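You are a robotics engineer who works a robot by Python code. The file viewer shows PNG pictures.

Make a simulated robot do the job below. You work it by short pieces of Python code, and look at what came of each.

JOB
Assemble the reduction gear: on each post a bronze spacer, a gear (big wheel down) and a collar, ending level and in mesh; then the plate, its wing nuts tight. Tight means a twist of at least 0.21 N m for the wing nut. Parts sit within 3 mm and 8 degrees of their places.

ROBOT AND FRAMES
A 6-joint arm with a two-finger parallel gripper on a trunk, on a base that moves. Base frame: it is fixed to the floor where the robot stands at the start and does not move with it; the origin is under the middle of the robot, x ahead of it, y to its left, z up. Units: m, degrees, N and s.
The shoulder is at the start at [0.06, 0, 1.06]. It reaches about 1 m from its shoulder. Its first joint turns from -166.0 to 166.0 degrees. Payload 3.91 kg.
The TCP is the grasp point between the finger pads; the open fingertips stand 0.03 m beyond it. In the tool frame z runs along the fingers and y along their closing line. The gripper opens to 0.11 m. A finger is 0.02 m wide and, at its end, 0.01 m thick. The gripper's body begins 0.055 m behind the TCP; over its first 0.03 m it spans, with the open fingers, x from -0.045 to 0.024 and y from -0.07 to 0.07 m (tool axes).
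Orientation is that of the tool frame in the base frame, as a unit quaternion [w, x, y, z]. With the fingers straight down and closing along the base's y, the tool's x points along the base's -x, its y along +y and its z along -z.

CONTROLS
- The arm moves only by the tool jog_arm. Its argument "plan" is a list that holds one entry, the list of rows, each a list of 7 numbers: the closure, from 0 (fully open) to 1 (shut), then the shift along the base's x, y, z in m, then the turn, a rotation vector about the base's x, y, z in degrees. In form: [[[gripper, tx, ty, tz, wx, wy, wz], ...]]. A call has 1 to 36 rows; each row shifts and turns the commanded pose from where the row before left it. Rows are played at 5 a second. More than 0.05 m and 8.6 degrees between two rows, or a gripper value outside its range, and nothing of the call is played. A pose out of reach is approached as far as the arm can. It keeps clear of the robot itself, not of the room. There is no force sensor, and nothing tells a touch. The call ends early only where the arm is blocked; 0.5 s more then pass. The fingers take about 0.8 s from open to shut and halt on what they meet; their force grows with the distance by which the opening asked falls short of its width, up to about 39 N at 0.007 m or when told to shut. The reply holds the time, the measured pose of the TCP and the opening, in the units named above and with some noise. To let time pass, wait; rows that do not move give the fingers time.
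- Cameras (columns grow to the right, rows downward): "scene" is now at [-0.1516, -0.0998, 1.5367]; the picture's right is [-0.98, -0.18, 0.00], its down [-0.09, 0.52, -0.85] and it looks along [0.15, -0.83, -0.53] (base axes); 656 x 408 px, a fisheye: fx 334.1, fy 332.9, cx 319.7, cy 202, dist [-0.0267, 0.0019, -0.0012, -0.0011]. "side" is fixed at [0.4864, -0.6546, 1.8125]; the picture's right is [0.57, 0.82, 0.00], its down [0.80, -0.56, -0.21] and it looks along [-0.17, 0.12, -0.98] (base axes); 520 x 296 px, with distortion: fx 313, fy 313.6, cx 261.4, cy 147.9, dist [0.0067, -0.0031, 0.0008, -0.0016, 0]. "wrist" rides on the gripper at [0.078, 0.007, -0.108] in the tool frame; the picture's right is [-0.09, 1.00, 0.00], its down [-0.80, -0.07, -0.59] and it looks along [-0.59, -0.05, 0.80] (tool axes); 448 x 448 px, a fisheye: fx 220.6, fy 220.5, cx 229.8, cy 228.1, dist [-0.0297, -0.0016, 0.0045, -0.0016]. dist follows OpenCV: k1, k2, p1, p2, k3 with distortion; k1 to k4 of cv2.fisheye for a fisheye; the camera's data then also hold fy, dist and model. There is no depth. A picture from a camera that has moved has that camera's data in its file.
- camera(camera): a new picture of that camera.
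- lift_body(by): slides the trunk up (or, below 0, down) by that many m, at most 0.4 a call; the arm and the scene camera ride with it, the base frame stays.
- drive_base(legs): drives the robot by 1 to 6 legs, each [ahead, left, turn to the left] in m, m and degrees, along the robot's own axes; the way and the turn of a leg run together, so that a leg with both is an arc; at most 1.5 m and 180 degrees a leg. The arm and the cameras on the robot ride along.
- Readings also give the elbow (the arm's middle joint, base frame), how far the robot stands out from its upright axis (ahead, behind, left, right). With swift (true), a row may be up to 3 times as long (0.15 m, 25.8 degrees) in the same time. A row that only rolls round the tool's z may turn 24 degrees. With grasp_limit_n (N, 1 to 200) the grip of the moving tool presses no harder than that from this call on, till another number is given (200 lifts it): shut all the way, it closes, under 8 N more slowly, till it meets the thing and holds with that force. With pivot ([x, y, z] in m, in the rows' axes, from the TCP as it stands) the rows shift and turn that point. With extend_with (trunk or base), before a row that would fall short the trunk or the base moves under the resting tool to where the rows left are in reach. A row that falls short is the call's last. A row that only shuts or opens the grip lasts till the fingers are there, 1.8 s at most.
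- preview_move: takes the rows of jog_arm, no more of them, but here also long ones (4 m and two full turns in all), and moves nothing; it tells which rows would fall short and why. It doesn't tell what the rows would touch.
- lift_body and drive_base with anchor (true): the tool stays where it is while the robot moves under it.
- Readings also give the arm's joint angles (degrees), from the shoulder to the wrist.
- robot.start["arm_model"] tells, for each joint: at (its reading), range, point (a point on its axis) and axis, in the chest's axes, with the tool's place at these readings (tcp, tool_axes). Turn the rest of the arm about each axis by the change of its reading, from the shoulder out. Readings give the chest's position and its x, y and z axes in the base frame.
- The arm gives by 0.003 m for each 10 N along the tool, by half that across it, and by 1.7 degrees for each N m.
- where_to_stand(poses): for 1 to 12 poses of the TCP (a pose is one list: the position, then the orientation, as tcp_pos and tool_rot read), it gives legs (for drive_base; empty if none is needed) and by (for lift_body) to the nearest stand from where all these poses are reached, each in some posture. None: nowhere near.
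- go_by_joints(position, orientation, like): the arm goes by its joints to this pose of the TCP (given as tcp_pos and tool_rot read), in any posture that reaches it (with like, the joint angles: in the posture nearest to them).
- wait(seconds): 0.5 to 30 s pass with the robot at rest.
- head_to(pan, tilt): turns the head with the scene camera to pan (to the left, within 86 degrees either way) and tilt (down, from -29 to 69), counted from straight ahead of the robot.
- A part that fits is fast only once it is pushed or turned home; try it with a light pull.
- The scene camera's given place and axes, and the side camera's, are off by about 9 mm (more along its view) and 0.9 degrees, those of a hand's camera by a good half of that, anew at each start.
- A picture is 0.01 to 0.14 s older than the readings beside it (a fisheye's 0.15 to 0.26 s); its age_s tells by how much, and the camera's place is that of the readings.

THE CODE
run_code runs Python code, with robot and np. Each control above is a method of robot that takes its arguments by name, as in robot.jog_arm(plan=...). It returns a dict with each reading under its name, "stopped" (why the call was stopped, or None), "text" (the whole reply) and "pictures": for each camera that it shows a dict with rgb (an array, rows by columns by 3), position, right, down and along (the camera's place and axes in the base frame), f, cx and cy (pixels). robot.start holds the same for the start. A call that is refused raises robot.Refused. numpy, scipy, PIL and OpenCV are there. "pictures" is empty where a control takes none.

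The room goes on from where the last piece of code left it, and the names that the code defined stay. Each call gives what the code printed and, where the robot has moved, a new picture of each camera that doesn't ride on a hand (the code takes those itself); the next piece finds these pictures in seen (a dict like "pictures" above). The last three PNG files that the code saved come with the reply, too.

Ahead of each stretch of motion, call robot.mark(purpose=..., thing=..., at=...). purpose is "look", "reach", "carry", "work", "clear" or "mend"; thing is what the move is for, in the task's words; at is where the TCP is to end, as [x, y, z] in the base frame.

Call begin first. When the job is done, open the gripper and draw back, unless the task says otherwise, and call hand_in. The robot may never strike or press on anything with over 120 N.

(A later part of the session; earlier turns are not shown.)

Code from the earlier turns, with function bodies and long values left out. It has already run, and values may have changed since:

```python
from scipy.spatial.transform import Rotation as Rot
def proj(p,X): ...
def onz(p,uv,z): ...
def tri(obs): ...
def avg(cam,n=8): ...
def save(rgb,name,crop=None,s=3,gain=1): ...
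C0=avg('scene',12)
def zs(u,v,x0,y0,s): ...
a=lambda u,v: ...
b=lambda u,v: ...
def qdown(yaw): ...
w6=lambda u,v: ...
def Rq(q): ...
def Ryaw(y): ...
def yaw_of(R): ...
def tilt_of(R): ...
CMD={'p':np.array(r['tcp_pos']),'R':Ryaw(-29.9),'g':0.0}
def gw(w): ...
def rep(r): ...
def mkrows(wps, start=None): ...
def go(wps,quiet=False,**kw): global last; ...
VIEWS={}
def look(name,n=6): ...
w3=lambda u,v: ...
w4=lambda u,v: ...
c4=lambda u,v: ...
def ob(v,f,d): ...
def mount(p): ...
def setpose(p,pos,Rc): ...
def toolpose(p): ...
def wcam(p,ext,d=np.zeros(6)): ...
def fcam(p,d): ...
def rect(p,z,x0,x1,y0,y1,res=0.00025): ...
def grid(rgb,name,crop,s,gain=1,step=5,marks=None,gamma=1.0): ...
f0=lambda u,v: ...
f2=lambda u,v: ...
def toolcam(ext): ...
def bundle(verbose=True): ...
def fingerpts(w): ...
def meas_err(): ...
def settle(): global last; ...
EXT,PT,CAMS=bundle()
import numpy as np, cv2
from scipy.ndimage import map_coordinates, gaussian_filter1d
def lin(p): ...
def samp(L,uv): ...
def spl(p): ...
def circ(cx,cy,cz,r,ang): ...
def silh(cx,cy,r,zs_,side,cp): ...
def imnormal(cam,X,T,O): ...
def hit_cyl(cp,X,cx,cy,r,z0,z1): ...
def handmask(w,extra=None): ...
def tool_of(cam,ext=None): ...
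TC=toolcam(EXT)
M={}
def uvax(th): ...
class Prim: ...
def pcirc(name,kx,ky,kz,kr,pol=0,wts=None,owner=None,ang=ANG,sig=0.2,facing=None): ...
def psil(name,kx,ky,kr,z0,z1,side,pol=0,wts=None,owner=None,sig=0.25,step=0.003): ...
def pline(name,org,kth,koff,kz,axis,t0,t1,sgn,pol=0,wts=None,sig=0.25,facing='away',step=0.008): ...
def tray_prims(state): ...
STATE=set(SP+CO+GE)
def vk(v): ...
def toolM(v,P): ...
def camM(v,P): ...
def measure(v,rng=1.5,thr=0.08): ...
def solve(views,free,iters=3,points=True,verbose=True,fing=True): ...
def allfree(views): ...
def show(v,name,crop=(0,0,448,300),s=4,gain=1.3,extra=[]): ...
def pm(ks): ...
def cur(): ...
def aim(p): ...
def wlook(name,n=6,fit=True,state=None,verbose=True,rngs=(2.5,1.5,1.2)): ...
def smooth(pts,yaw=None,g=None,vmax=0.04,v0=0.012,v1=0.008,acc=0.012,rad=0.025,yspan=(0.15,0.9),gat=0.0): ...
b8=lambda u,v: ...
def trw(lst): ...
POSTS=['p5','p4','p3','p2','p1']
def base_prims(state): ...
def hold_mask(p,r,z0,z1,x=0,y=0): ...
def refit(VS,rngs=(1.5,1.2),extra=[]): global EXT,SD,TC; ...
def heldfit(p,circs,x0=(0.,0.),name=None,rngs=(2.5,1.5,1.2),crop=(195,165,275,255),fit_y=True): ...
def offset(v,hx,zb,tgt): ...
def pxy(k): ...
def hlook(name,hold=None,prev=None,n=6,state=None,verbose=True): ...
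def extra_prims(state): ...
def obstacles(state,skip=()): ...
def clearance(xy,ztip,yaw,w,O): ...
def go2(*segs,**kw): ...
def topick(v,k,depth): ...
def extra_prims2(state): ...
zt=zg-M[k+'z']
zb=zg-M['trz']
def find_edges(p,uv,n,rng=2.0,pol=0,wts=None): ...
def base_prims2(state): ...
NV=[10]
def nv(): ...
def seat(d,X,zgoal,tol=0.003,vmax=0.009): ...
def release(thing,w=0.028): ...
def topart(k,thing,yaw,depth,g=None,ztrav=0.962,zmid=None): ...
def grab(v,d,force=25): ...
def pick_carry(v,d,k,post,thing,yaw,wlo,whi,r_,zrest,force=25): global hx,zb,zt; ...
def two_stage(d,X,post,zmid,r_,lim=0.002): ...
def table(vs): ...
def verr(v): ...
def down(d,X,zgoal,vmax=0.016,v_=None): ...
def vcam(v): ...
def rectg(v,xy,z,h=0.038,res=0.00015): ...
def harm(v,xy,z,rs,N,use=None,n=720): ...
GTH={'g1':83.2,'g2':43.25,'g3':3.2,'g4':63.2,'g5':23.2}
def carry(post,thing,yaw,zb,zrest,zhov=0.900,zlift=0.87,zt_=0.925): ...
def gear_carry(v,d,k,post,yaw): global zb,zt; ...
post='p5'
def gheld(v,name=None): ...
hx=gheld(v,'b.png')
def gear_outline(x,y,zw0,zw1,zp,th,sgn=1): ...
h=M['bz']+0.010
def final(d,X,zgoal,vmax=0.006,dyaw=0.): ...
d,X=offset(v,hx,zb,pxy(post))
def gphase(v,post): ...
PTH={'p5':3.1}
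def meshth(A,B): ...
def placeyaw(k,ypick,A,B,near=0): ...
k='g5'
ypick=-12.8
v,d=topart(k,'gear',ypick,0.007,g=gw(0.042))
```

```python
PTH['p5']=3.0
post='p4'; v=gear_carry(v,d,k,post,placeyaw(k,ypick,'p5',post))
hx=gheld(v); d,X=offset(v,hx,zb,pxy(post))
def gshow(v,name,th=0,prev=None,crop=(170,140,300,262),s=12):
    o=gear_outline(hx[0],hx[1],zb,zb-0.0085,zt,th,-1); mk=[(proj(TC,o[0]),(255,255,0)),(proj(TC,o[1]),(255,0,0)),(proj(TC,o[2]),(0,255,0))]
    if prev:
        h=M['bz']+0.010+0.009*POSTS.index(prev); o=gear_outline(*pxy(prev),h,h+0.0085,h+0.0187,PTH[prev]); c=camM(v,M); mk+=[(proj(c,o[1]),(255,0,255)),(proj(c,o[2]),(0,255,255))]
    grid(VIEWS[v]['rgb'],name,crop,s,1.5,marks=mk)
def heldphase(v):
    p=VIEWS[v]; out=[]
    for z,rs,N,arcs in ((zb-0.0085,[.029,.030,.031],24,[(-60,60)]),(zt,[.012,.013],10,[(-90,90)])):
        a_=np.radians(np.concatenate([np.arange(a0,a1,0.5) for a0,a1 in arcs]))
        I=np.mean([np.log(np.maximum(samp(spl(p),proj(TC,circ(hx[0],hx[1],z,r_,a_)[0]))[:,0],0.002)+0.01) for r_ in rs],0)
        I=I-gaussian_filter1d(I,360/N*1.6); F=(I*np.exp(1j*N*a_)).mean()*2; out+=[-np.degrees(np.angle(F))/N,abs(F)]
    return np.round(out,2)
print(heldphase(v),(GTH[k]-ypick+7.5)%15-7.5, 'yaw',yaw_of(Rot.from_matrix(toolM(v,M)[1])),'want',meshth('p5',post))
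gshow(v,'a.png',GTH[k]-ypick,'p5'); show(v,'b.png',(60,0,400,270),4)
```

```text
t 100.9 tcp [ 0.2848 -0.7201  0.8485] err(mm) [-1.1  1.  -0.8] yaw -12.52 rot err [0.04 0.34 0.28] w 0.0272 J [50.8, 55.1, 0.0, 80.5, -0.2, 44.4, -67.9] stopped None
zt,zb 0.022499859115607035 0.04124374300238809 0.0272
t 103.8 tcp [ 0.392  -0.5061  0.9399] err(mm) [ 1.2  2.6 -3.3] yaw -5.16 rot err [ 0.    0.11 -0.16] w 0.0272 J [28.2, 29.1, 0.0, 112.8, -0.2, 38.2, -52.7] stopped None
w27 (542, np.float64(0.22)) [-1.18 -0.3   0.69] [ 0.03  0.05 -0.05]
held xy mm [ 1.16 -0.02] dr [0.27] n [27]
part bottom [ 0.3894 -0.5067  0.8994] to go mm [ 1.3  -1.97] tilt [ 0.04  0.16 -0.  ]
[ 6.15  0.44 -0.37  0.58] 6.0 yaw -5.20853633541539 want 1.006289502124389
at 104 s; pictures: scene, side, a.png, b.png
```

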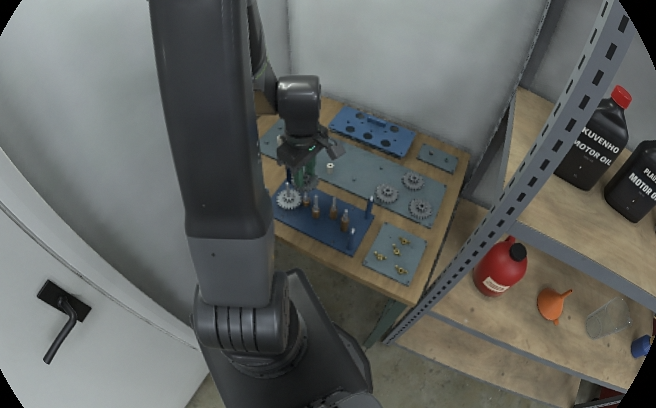

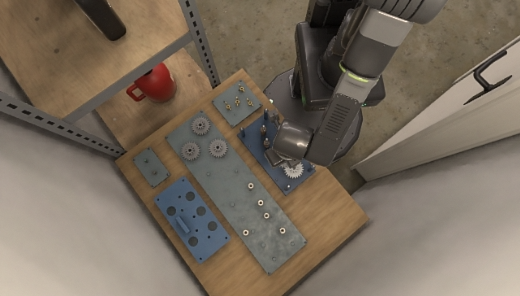

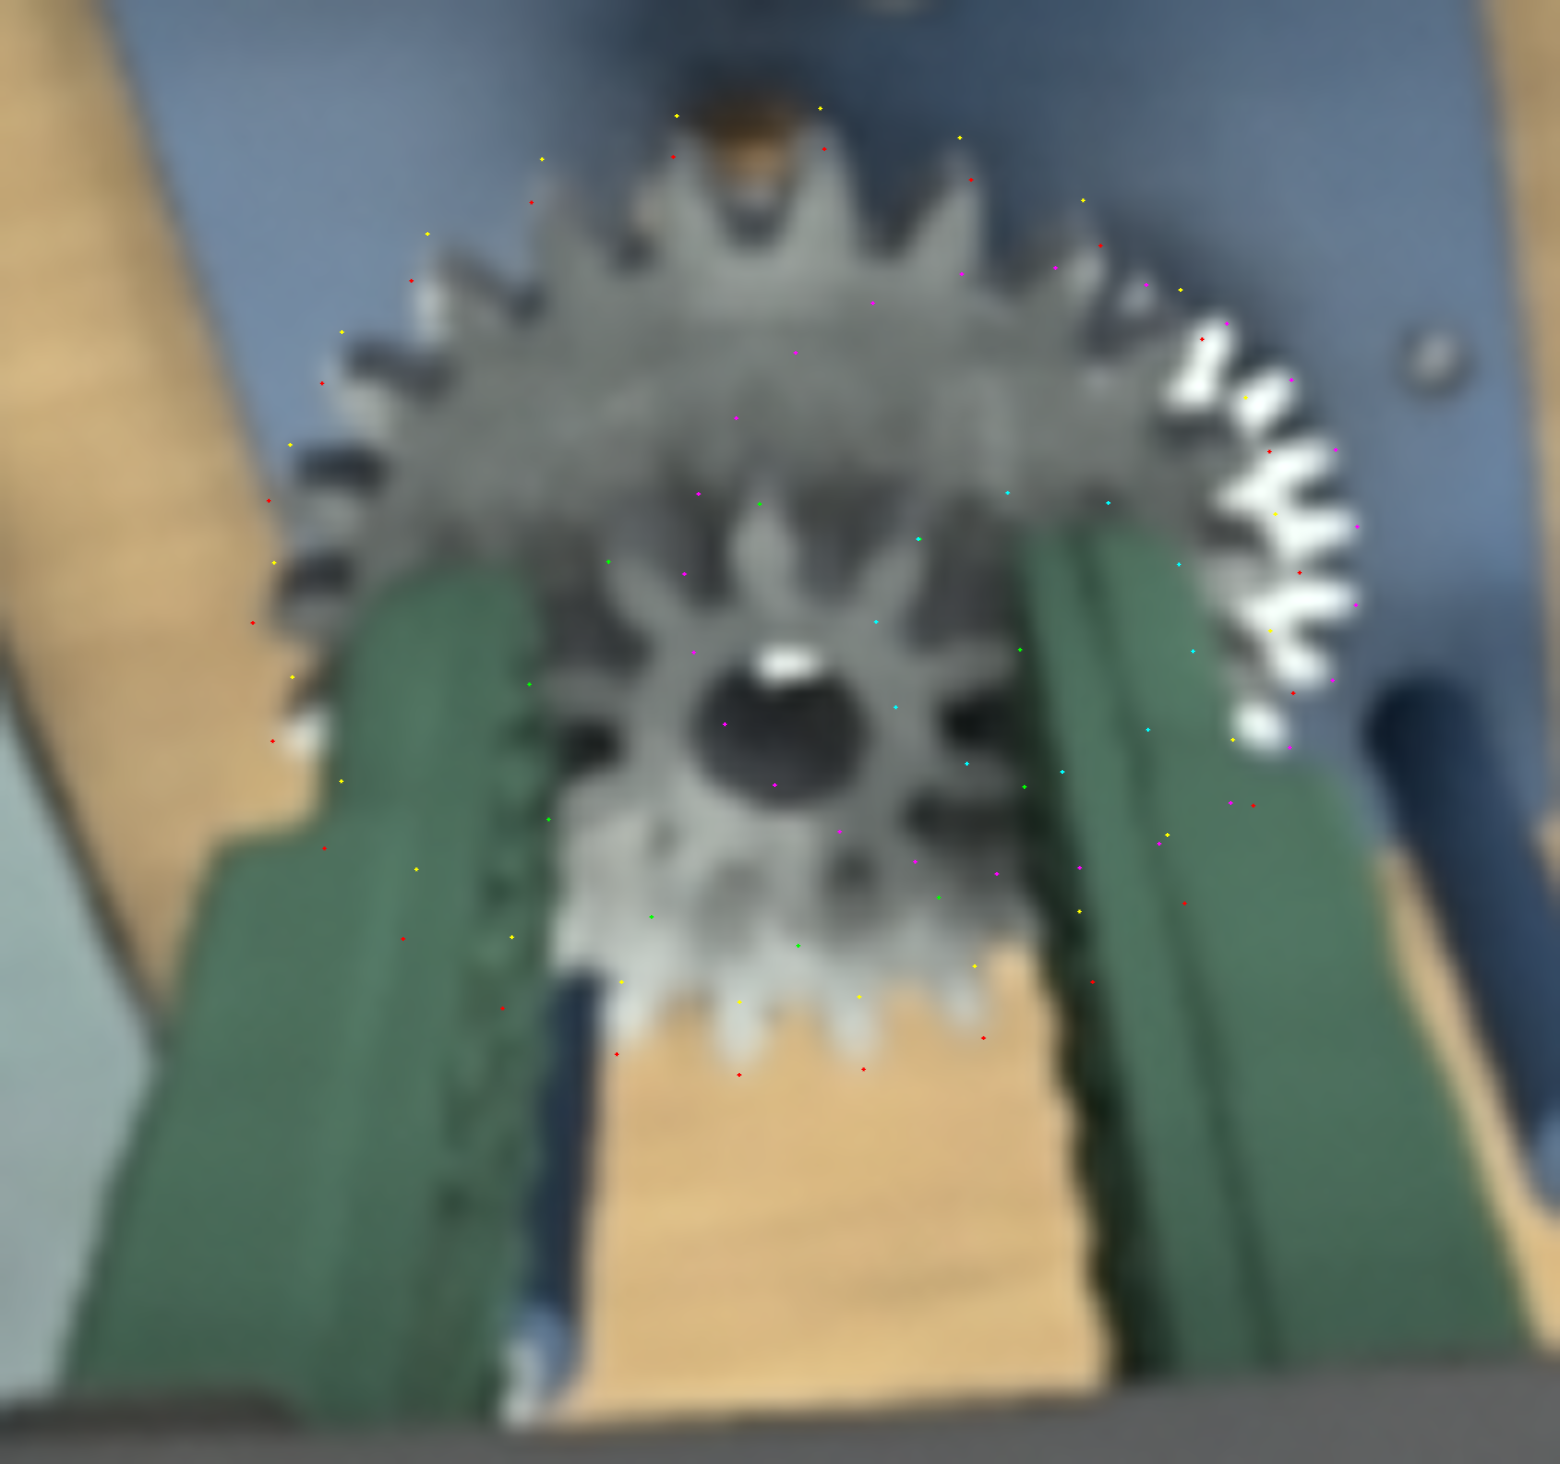

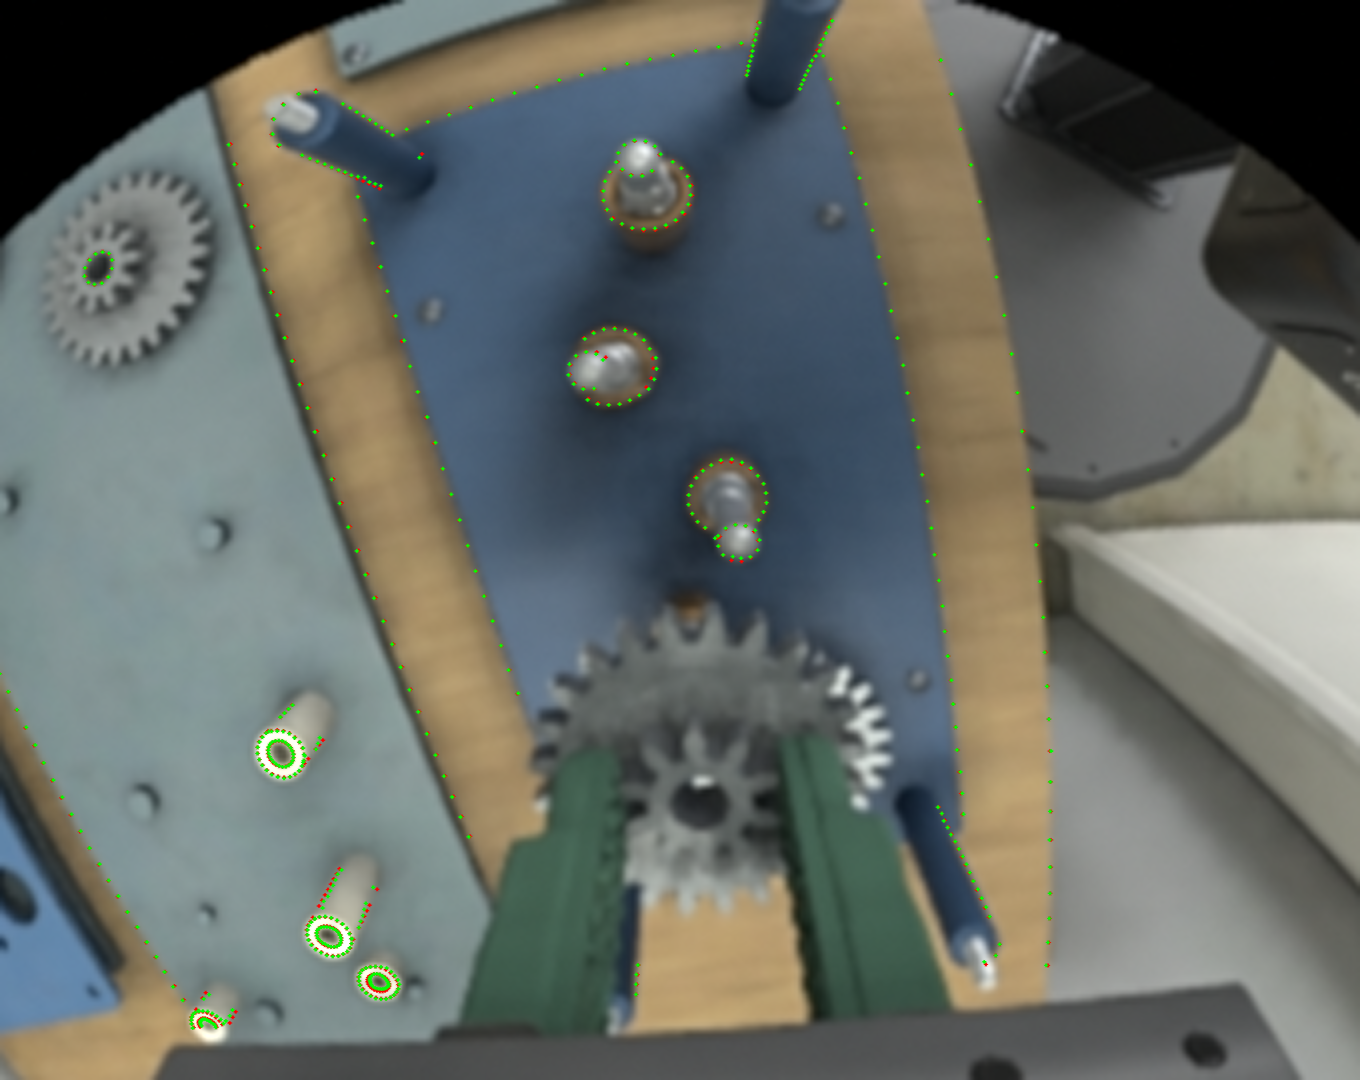

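```python
def gear_seat(d,X,post,prev,name='a.png'):
    h=M['bz']+0.010+0.009*POSTS.index(post)
    v,d,X=two_stage(d,X,post,h+0.0225,0.033,lim=0.0025)
    yw=yaw_of(Rot.from_matrix(toolM(v,M)[1])); dy=(meshth(prev,post)-(yw+hph)+7.5)%15-7.5; print('phase error',dy)
    final(d,X,h+0.0003,dyaw=dy if abs(dy)>0.15 else 0.); settle()
    v=nv(); hlook(v,(0.033,zt-.001,zb+.001)); d,X=offset(v,hx,zb,pxy(post)); print('above seat mm',(X[2]-h)*1e3, 'held',heldphase(v))
    gshow(v,name,GTH[k]-ypick,prev); return v,d,X,h
hph=6.05
v,d,X,h=gear_seat(d,X,post,'p5')
```

```text
t 105.9 tcp [ 0.3914 -0.5088  0.8923] err(mm) [-0.6  0.9  0.1] yaw -5.16 rot err [ 0.    0.11 -0.16] w 0.0272 J [28.3, 36.6, 0.0, 113.6, -0.2, 29.8, -52.8] stopped None
w28 (344, np.float64(0.26)) [ 0.45 -1.29  0.07] [ 0.06  0.03 -0.06]
part bottom [ 0.3904 -0.5101  0.851 ] to go mm [0.36 1.4 ] tilt [ 0.07  0.15 -0.  ]
phase error 0.17534914971124493
t 107.8 tcp [ 0.3922 -0.5074  0.8682] err(mm) [-0.1  1.  -0.5] yaw -4.70 rot err [0.12 0.11 0.12] w 0.0272 J [28.1, 40.3, 0.0, 114.1, -0.4, 25.8, -52.9] stopped None
w29 (270, np.float64(0.27)) [-0.53 -0.96  1.15] [ 0.01  0.12 -0.01]
part bottom [ 0.3903 -0.5083  0.8281] to go mm [ 0.4  -0.35] tilt [ 0.13  0.23 -0.  ]
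above seat mm 0.9497840050568529 held [ 5.61  0.54 -0.42  0.4 ]
at 108 s; pictures: scene, side, a.png
```

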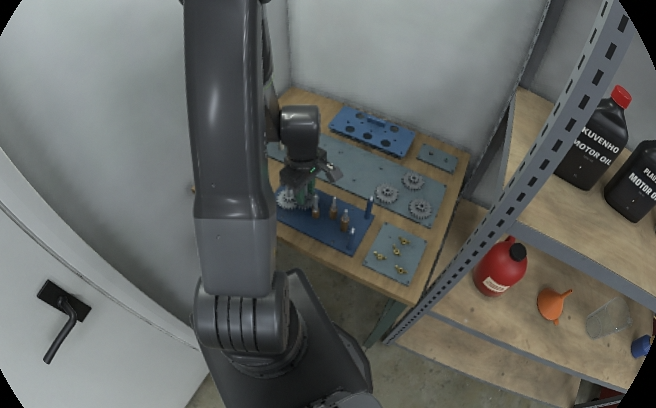

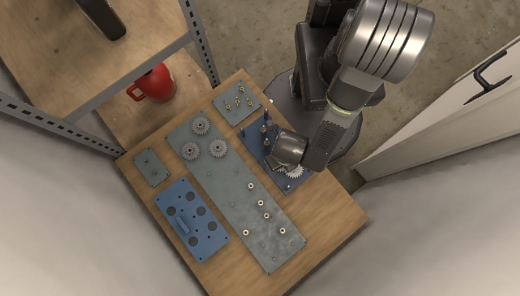

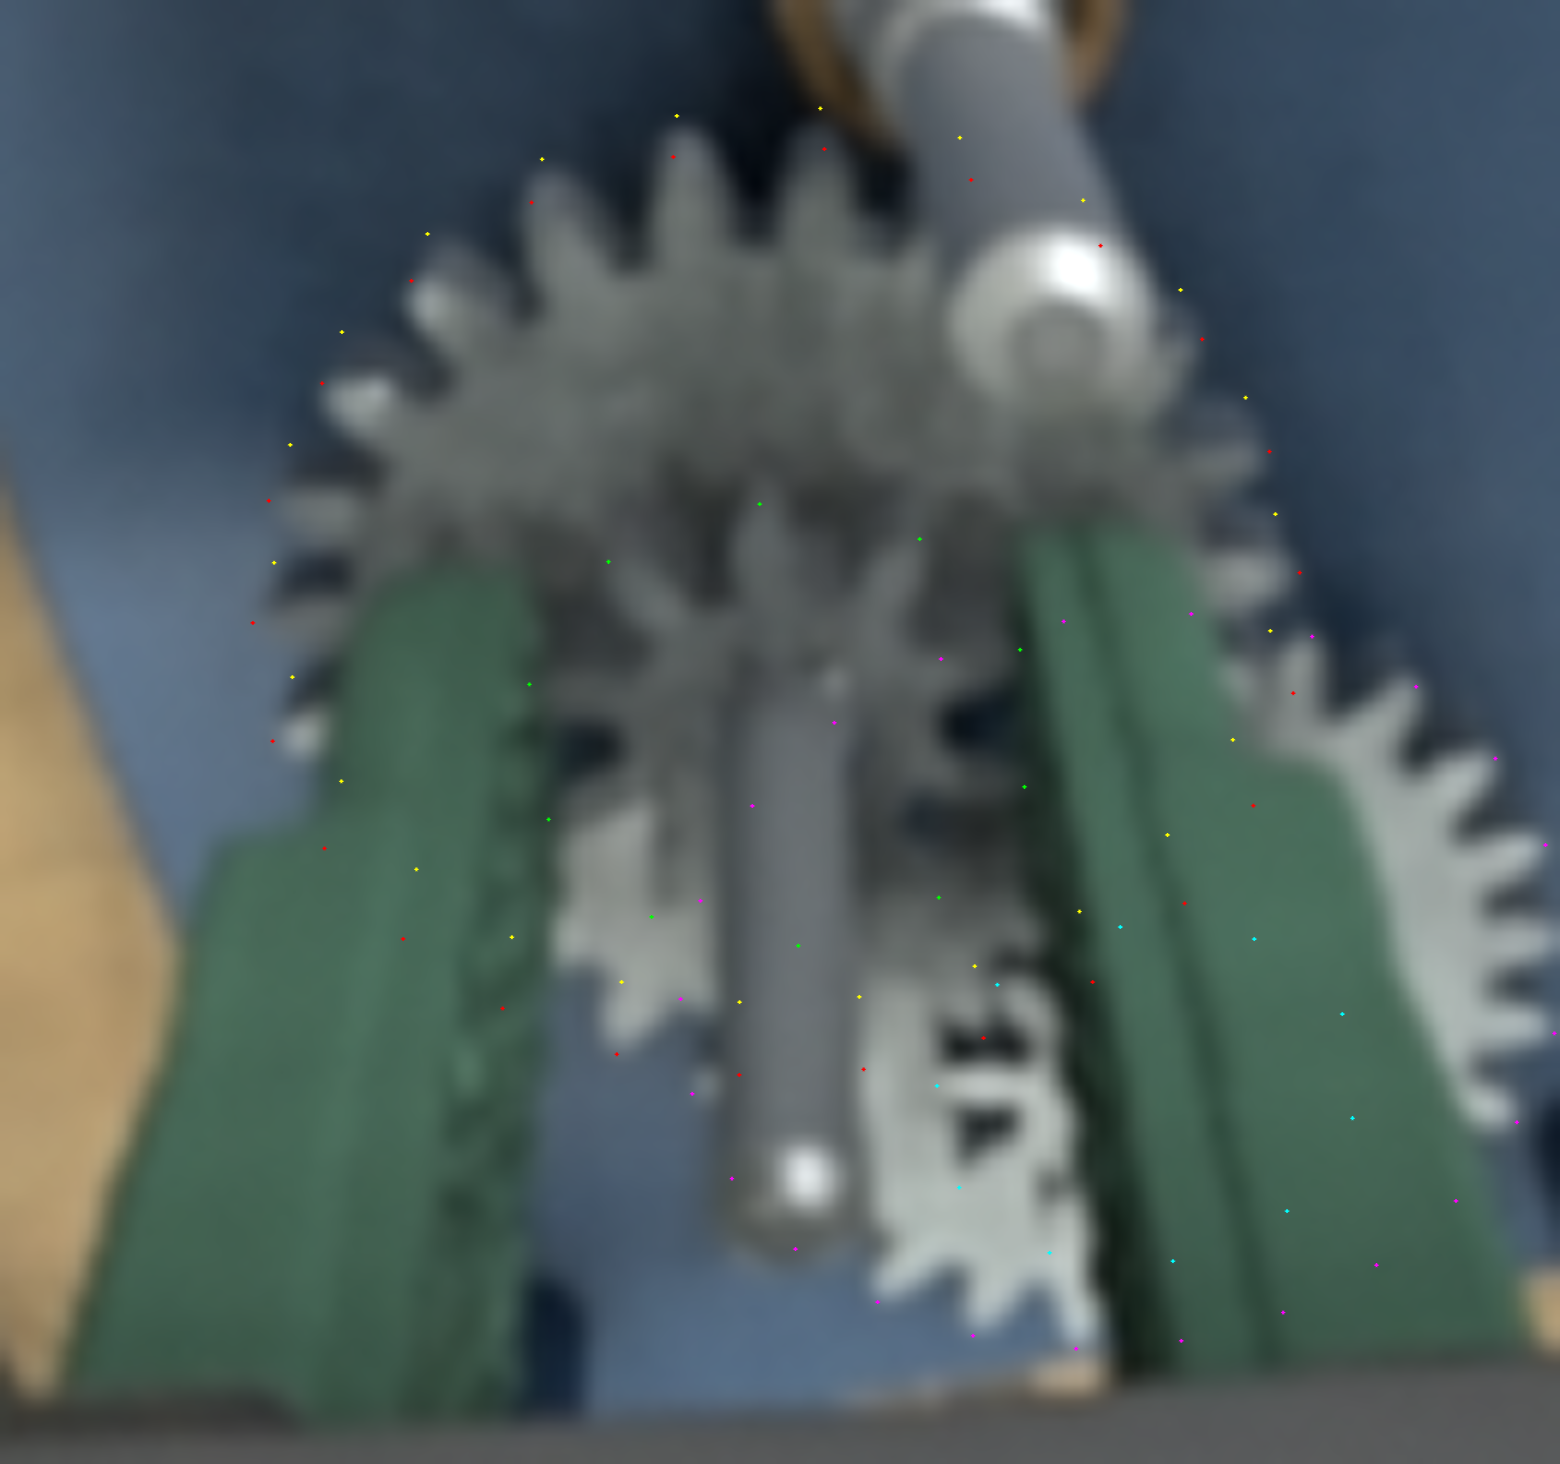

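```python
def gear_release(post):
    yw=yaw_of(Rot.from_matrix(toolM('w%d'%NV[0],M)[1]))
    release('gear',0.040); STATE.add('G'+post); v=nv(); hlook(v); ph=gphase(v,post)
    PTH[post]=GTH[k]-ypick+yw; print('expected',PTH[post]%15,PTH[post]%36,'seen',ph); return v
def togear(k_,yp):
    global k,ypick
    k,ypick=k_,yp
    v,d=topart(k,'gear',ypick,0.007,g=gw(0.042))
    print(np.round(harm(v,pxy(k),0.8155,[0.029,0.030,0.031],24),2),np.round(harm(v,pxy(k),0.8255,[0.012,0.013],10),2),yaw_of(Rot.from_matrix(toolM(v,M)[1]))); return v,d
gear_release('p4')
v,d=togear('g2',7.25); show(v,'a.png',(0,0,448,300),3); print('place yaw',placeyaw(k,ypick,'p4','p3'))
```

```text
t 109.1 tcp [ 0.3927 -0.5076  0.8678] err(mm) [ 0.4  0.8 -0.9] yaw -4.70 rot err [0.24 0.22 0.12] w 0.0402 J [28.1, 40.3, 0.0, 114.1, -0.3, 25.8, -53.0] stopped None
w30 (288, np.float64(0.3)) [-0.17 -0.36  0.97] [-0.04  0.07  0.02]
expected 1.293103591784309 31.29310359178431 seen (array([1.13, 0.34, 0.6 ]), array([31.66,  0.33,  1.  ]))
t 112.7 tcp [ 0.2314 -0.644   0.8655] err(mm) [-0.8  2.6  1.1] yaw 7.11 rot err [ 0.01 -0.11 -0.14] w 0.0422 J [55.8, 47.6, 0.0, 94.6, 0.1, 37.7, -92.9] stopped None
w31 (163, np.float64(0.27)) [ 0.48 -1.09  0.26] [-0.01 -0.03 -0.01]
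tip [ 0.2321 -0.6452  0.8359] to go mm [  0.14  -1.44 -17.41]
[13.07  0.78  0.69] [6.98 0.69 1.  ] 7.100196313714023
place yaw 2.172478165004236
at 113 s; pictures: scene, side, a.png
```

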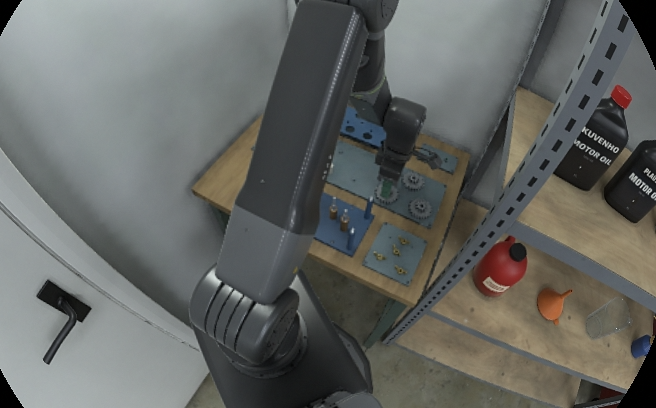

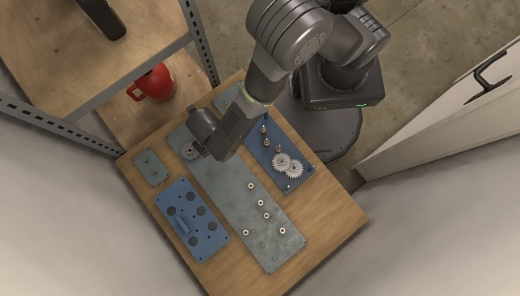

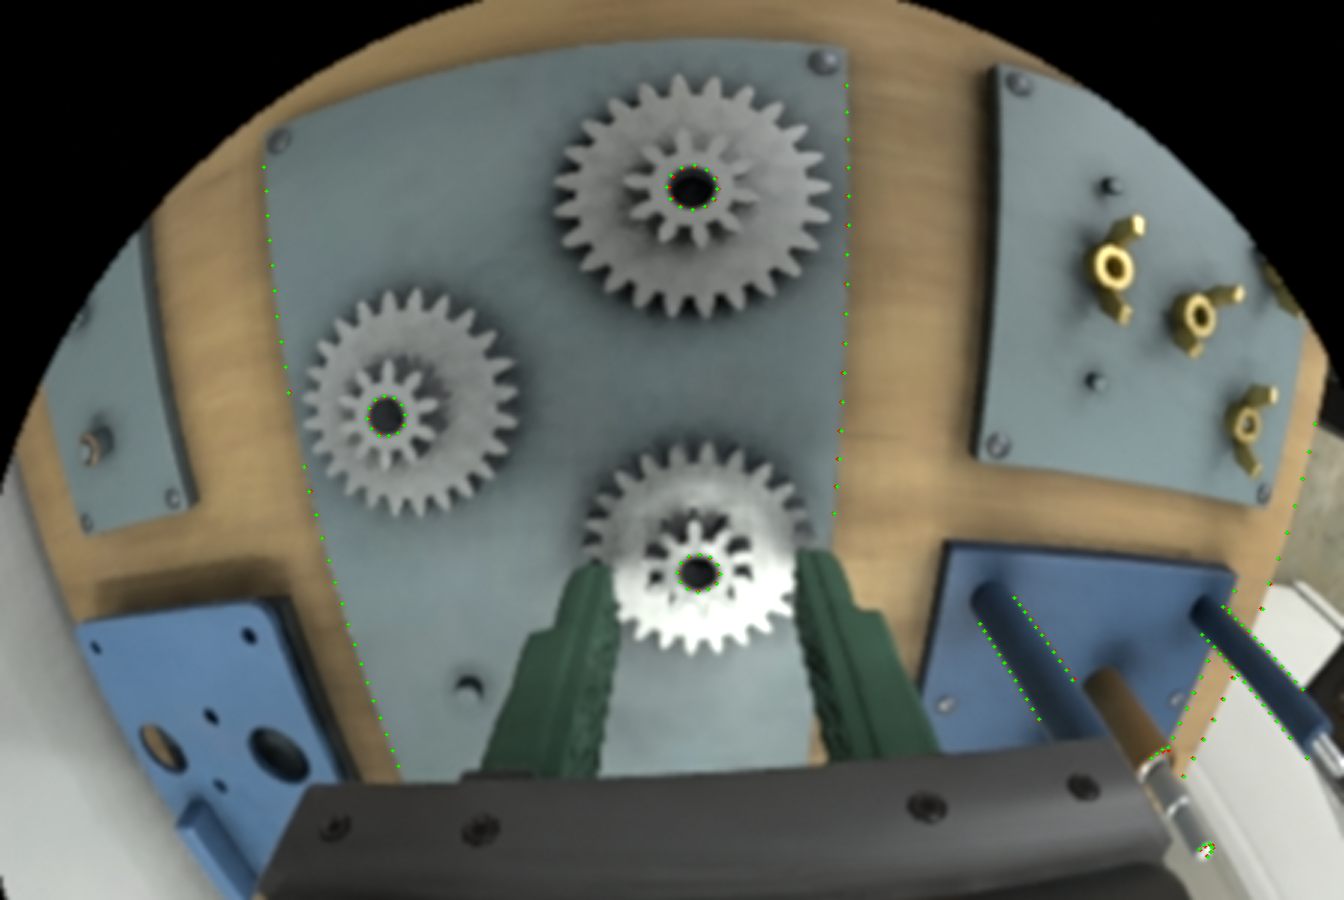

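```python
def gear_over(v,d,post,prev,near=0):
    global hx,hph
    v=gear_carry(v,d,k,post,placeyaw(k,ypick,prev,post,near))
    hx=gheld(v); d,X=offset(v,hx,zb,pxy(post)); hp=heldphase(v); ex=(GTH[k]-ypick+7.5)%15-7.5
    hph=ex+0.5*((hp[0]-ex+7.5)%15-7.5)
    print(hp,ex,'yaw',yaw_of(Rot.from_matrix(toolM(v,M)[1])),'want',meshth(prev,post))
    gshow(v,'a.png',GTH[k]-ypick,prev,s=9); show(v,'b.png',(60,0,400,270),3); return v,d,X
post='p3'; v,d,X=gear_over(v,d,post,'p4')
```

```text
t 114.7 tcp [ 0.2306 -0.6468  0.8469] err(mm) [-1.7  1.3  0.4] yaw 7.11 rot err [ 0.01 -0.11 -0.14] w 0.027 J [55.9, 50.0, 0.0, 94.3, 0.1, 35.5, -92.9] stopped None
zt,zb 0.02249990569122562 0.04118880961049742 0.027
t 117.5 tcp [ 0.351  -0.4918  0.9417] err(mm) [-0.5  0.9 -1.5] yaw 2.29 rot err [-0.    0.11  0.12] w 0.0269 J [32.9, 26.6, 0.0, 117.0, -0.2, 36.4, -64.9] stopped None
w32 (439, np.float64(0.26)) [ 0.24 -0.22  0.49] [ 0.02 -0.02 -0.04]
held xy mm [-1.35 -0.08] dr [0.39] n [27]
part bottom [ 0.3522 -0.4919  0.9009] to go mm [-0.73 -0.79] tilt [ 0.02  0.09 -0.  ]
[ 5.15  0.43 -0.67  0.61] 6.0 yaw 2.2559602257809495 want 8.172478165004236
at 118 s; pictures: scene, side, a.png, b.png
```

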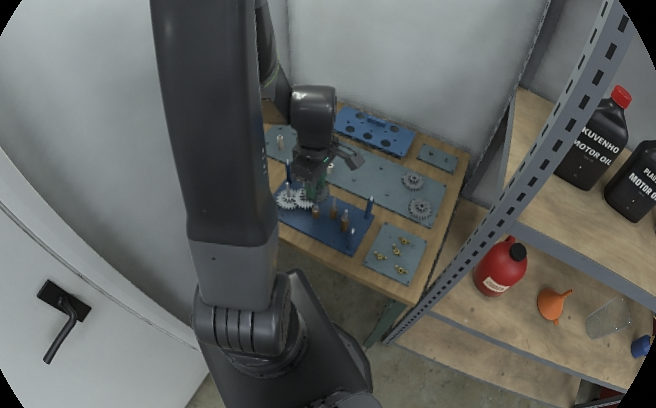

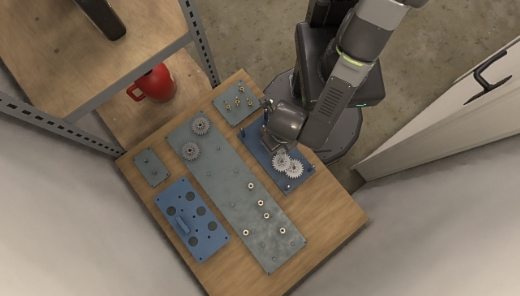

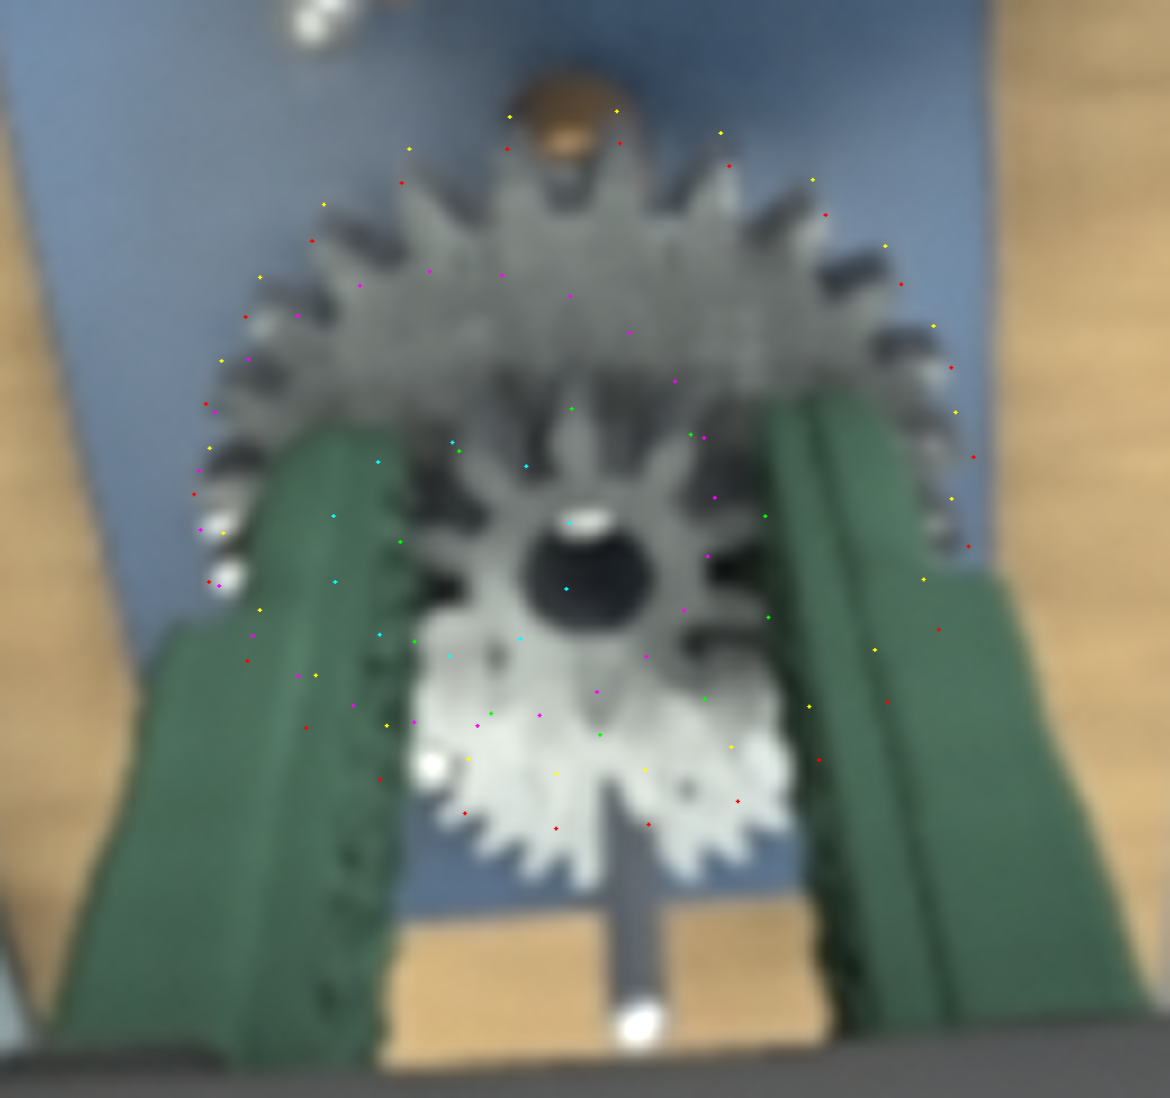

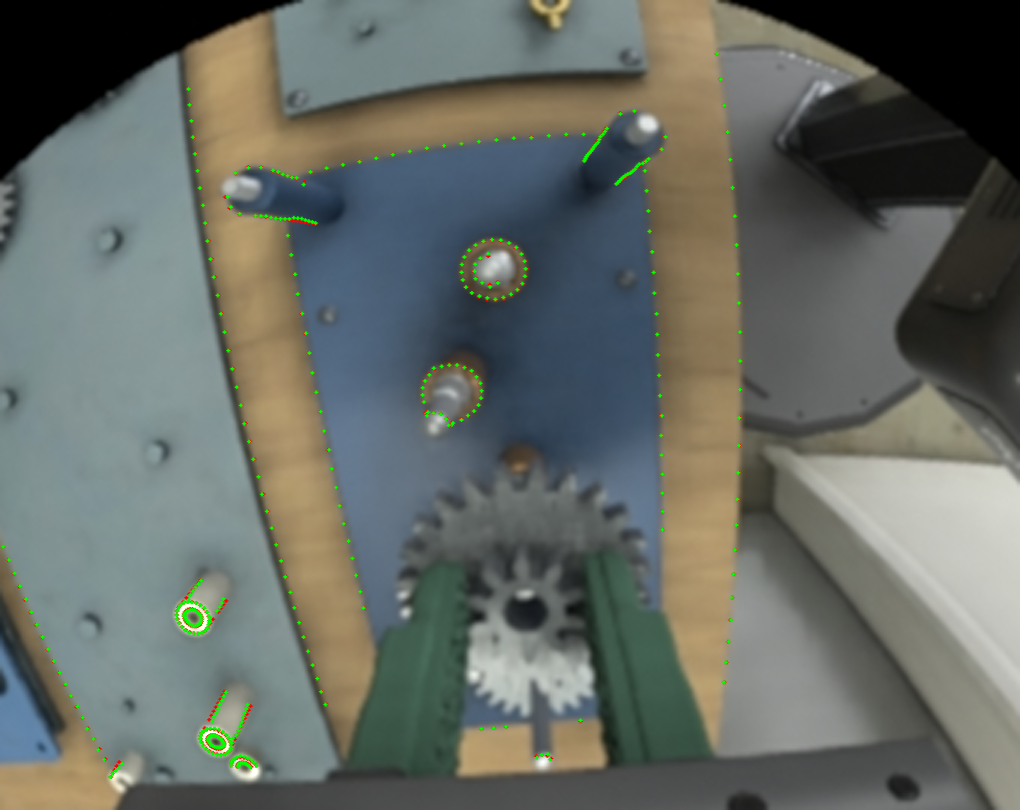

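```python
v,d,X,h=gear_seat(d,X,post,'p4')
```

```text
t 119.5 tcp [ 0.3505 -0.4905  0.899 ] err(mm) [-0.   2.7 -1.5] yaw 2.29 rot err [-0.    0.11  0.12] w 0.0269 J [32.9, 33.5, 0.0, 118.5, -0.2, 28.0, -64.9] stopped None
w33 (340, np.float64(0.23)) [-0.05 -0.99  0.61] [ 0.06 -0.01 -0.01]
part bottom [ 0.3517 -0.4914  0.8586] to go mm [-0.23 -1.36] tilt [ 0.06  0.1  -0.  ]
phase error 0.3164047464154205
t 121.5 tcp [ 0.3504 -0.4916  0.8787] err(mm) [0.1 2.4 0.6] yaw 2.29 rot err [ 0.11  0.12 -0.2 ] w 0.0269 J [33.0, 37.3, 0.0, 118.7, -0.2, 24.0, -64.9] stopped None
w34 (316, np.float64(0.26)) [ 0.16 -0.95 -0.57] [0.06 0.04 0.  ]
part bottom [ 0.3518 -0.4926  0.837 ] to go mm [-0.3  -0.09] tilt [ 0.06  0.15 -0.  ]
above seat mm 0.8725144321214406 held [ 5.55  0.61 -0.91  0.54]
at 122 s; pictures: scene, side, a.png
```

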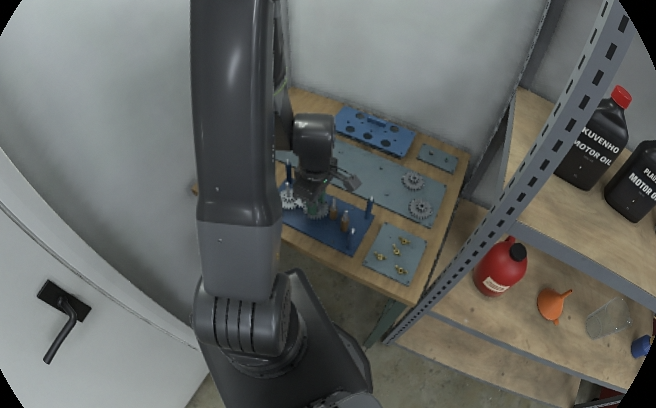

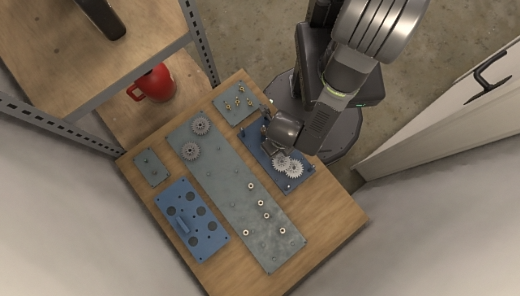

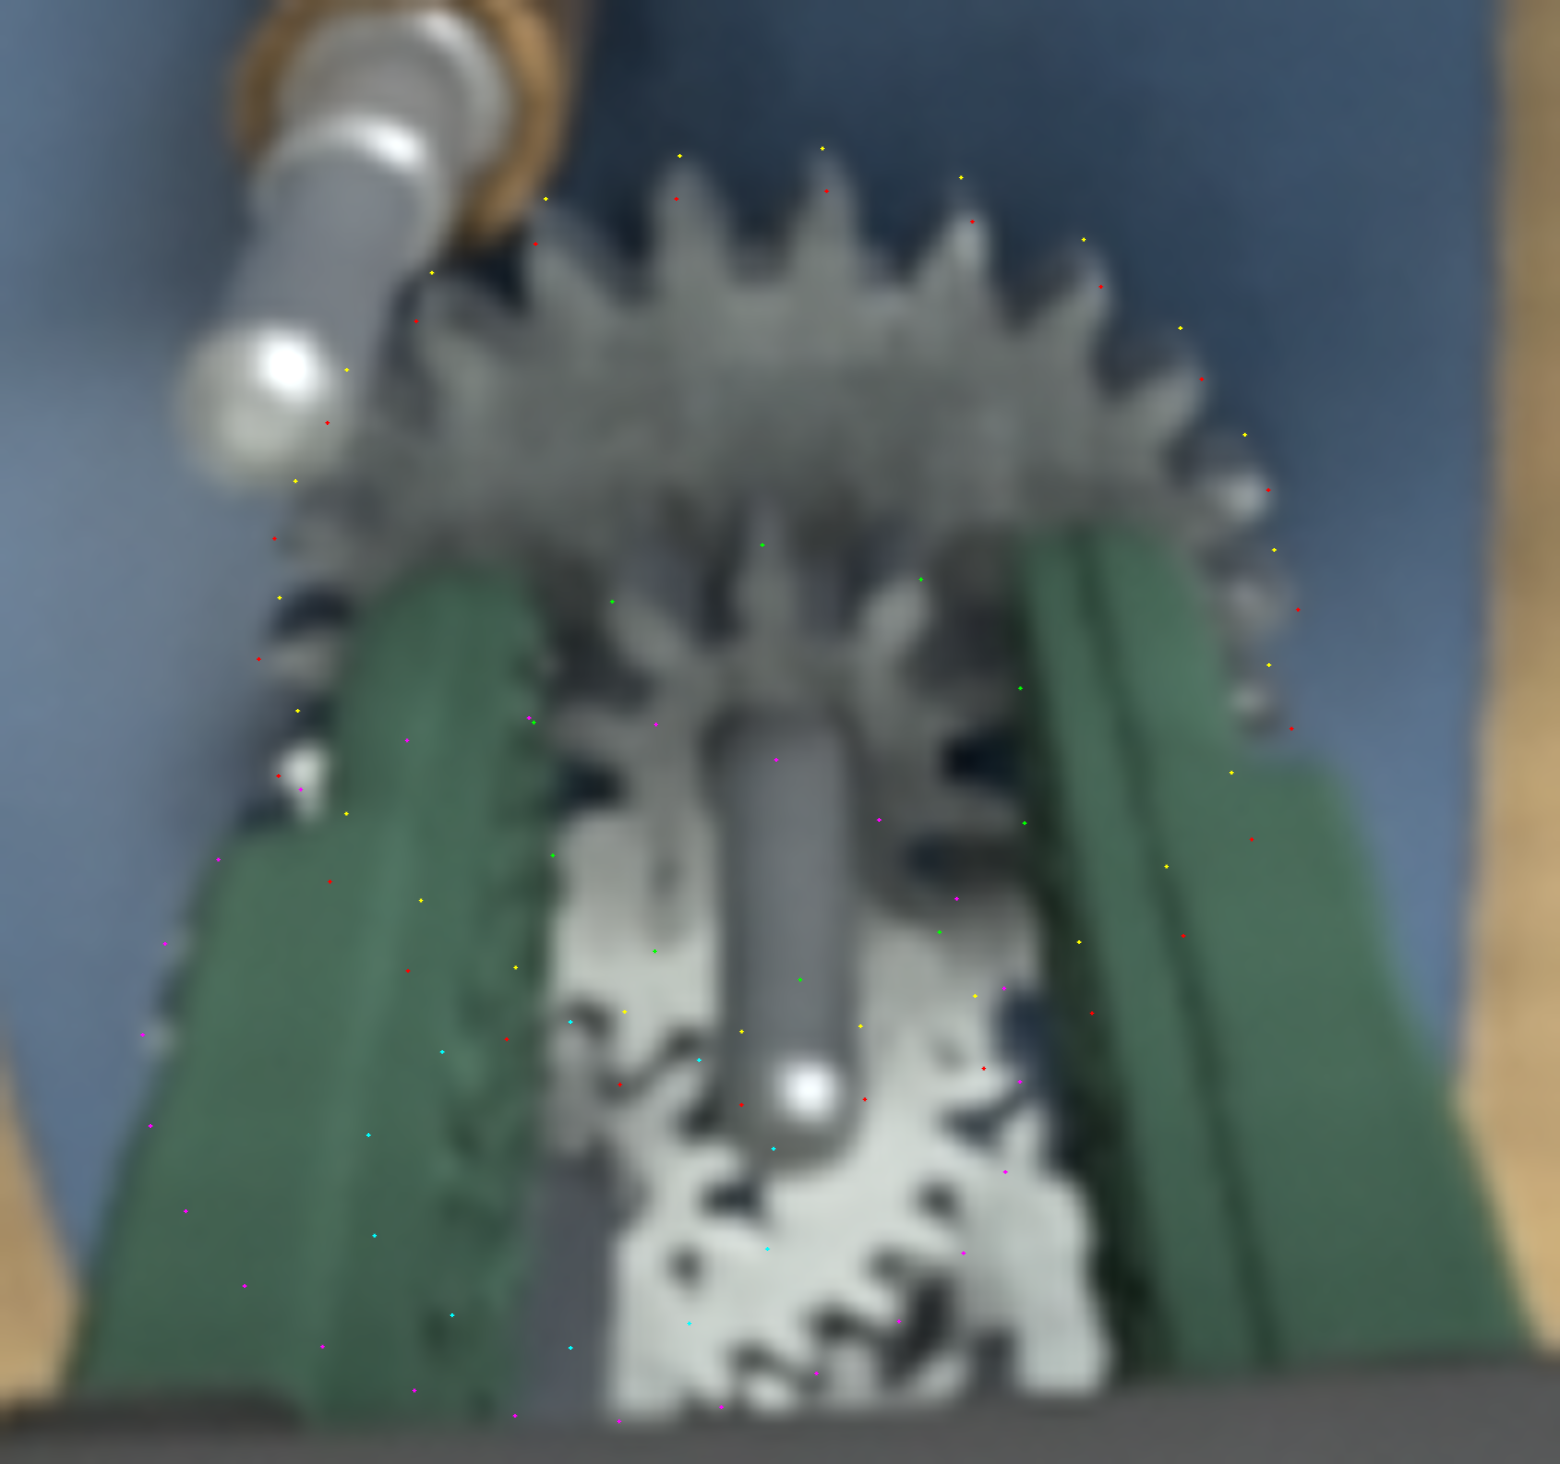

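```python
Sc,Cc,C2c=CAMS['s0'],CAMS['c0'],CAMS['c2']
print('board edge',onz(Sc,[(570/3,97/3),(188/3,357/3)],1.06), onz(Sc,[(570/3,97/3),(188/3,357/3)],1.09))
print('board back corner',tri([(Sc,(188/3,357/3)),(Cc,(312,172))]))
print('post at table height',onz(Sc,[(662/3,252/3),(638/3,266/3),(378/3,457/3)],0.80))
print('post at 1.06',onz(Sc,[(595/3,85/3),(570/3,97/3)],1.06))
grid(seen['side']['rgb'],'a.png',(140,0,400,200),6,1.3);
```

```text
Traceback (most recent call last):
  File "code49", line 2, in <module>
    Sc,Cc,C2c=CAMS['s0'],CAMS['c0'],CAMS['c2']
                         ~~~~^^^^^^
KeyError: 'c0'
at 122 s; pictures: none, as the robot has not moved
```

```python
Sc,Cc,C2c=CAMS['s0'],C0,CAMS['c2']
print('board edge',onz(Sc,[(570/3,97/3),(188/3,357/3)],1.06), onz(Sc,[(570/3,97/3),(188/3,357/3)],1.09))
print('board back corner',tri([(Sc,(188/3,357/3)),(Cc,(312,172))]))
print('post at table height',onz(Sc,[(662/3,252/3),(638/3,266/3),(378/3,457/3)],0.80))
print('post at 1.06',onz(Sc,[(595/3,85/3),(570/3,97/3)],1.06))
grid(seen['side']['rgb'],'a.png',(140,0,400,200),6,1.3);
```

```text
board edge [[-0.0064 -0.5345  1.06  ]
 [ 0.0112 -0.921   1.06  ]] [[ 0.0133 -0.539   1.09  ]
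 [ 0.0302 -0.9101  1.09  ]]
board back corner (array([ 0.0276, -0.9123,  1.1072]), [array([-6.0109, -2.5094]), array([-3.422 ,  3.0712])])
post at table height [[ 0.0487 -0.5153  0.8   ]
 [ 0.047  -0.5471  0.8   ]
 [ 0.0675 -0.901   0.8   ]]
post at 1.06 [[-0.0034 -0.5101  1.06  ]
 [-0.0064 -0.5345  1.06  ]]
at 122 s; pictures: a.png
```

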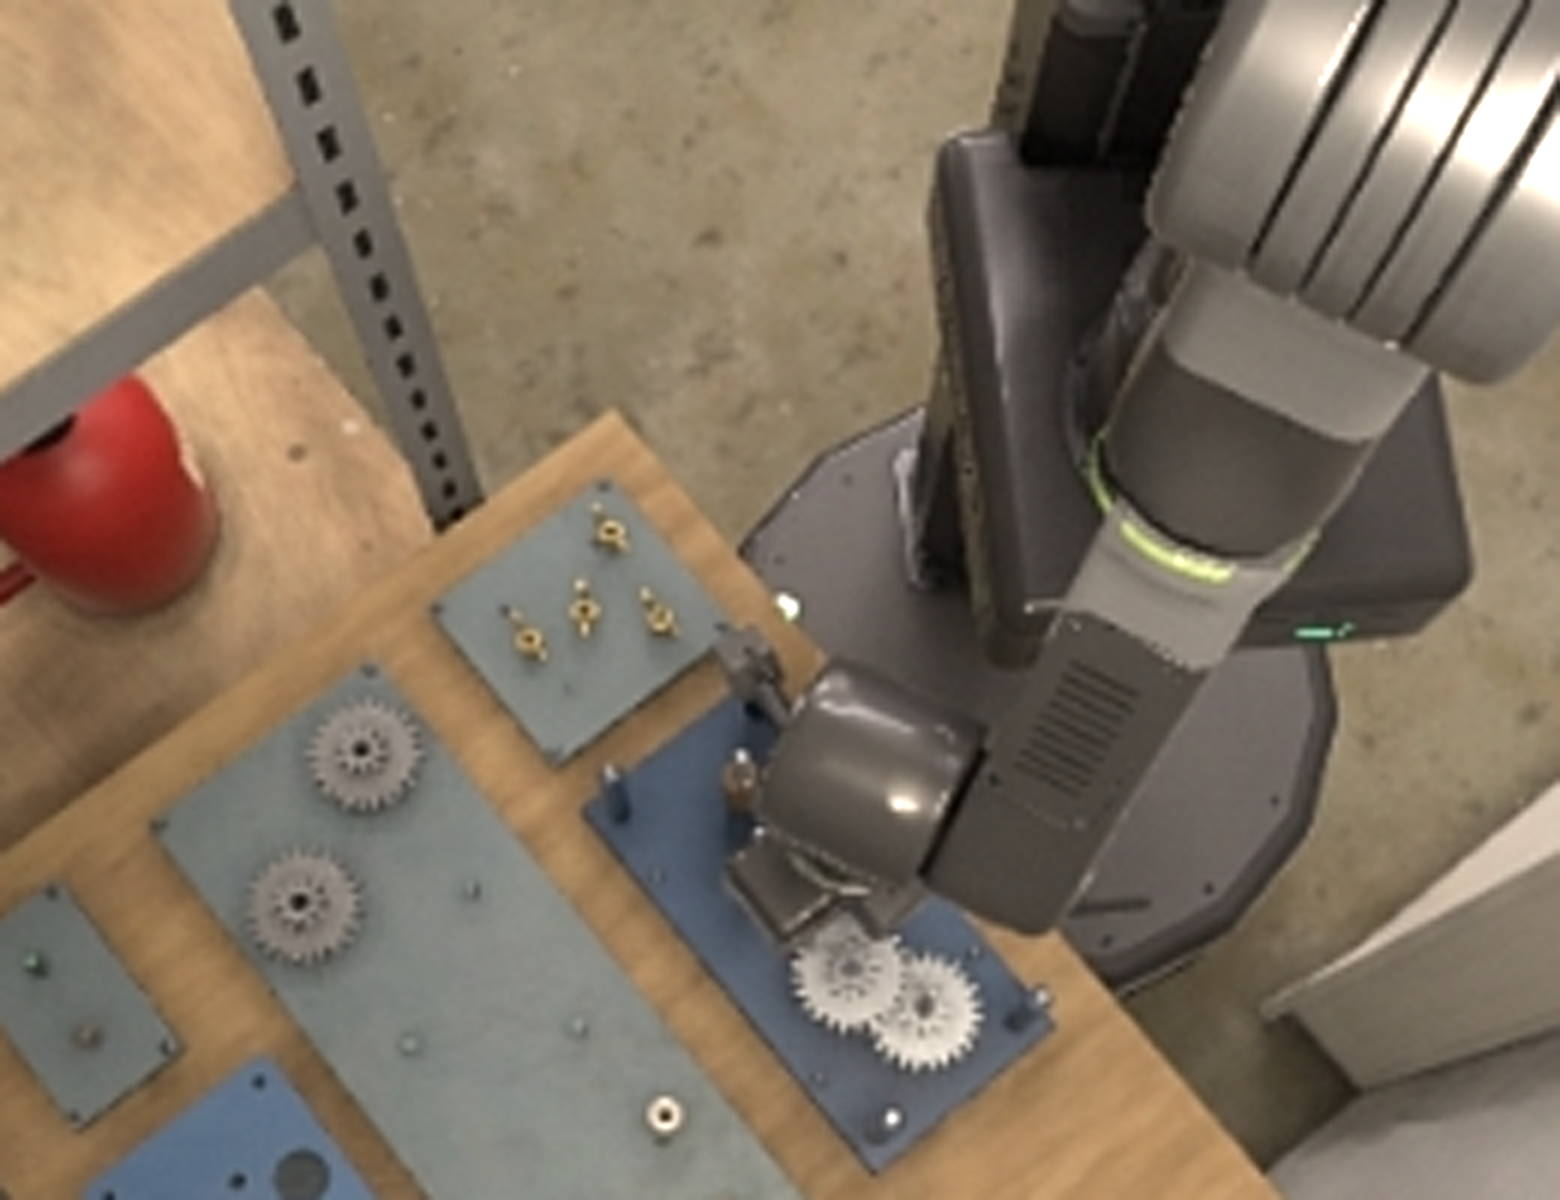

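```python
gear_release('p3'); PTH['p3']-=0.3
v,d=togear('g4',-8.8); show(v,'a.png',(0,0,448,300),3); print('place yaw',placeyaw(k,ypick,'p3','p2'))
```

```text
t 122.5 tcp [ 0.3508 -0.4912  0.8784] err(mm) [0.5 2.8 0.3] yaw 2.29 rot err [ 0.11  0.12 -0.2 ] w 0.0401 J [32.9, 37.4, 0.0, 118.7, -0.2, 24.0, -64.9] stopped None
w35 (319, np.float64(0.24)) [-0.02 -1.23 -1.14] [ 0.    0.07 -0.02]
expected 8.295948025569622 2.295948025569622 seen (array([7.87, 0.49, 0.57]), array([1.91, 0.46, 1.  ]))
t 125.7 tcp [ 0.1876 -0.7215  0.8636] err(mm) [-1.1  3.4 -1. ] yaw -8.72 rot err [ 0.11 -0.01  0.08] w 0.0419 J [61.1, 54.0, 0.0, 79.2, 0.1, 46.5, -82.2] stopped None
w36 (183, np.float64(0.4)) [-0.45 -0.86 -0.12] [ 0.   -0.   -0.13]
tip [ 0.1873 -0.7223  0.8338] to go mm [  1.5   -2.63 -15.2 ]
[3.05 0.7  0.66] [27.91  0.74  1.  ] -8.850565178060918
place yaw 4.646375511206074
at 126 s; pictures: scene, side, a.png
```

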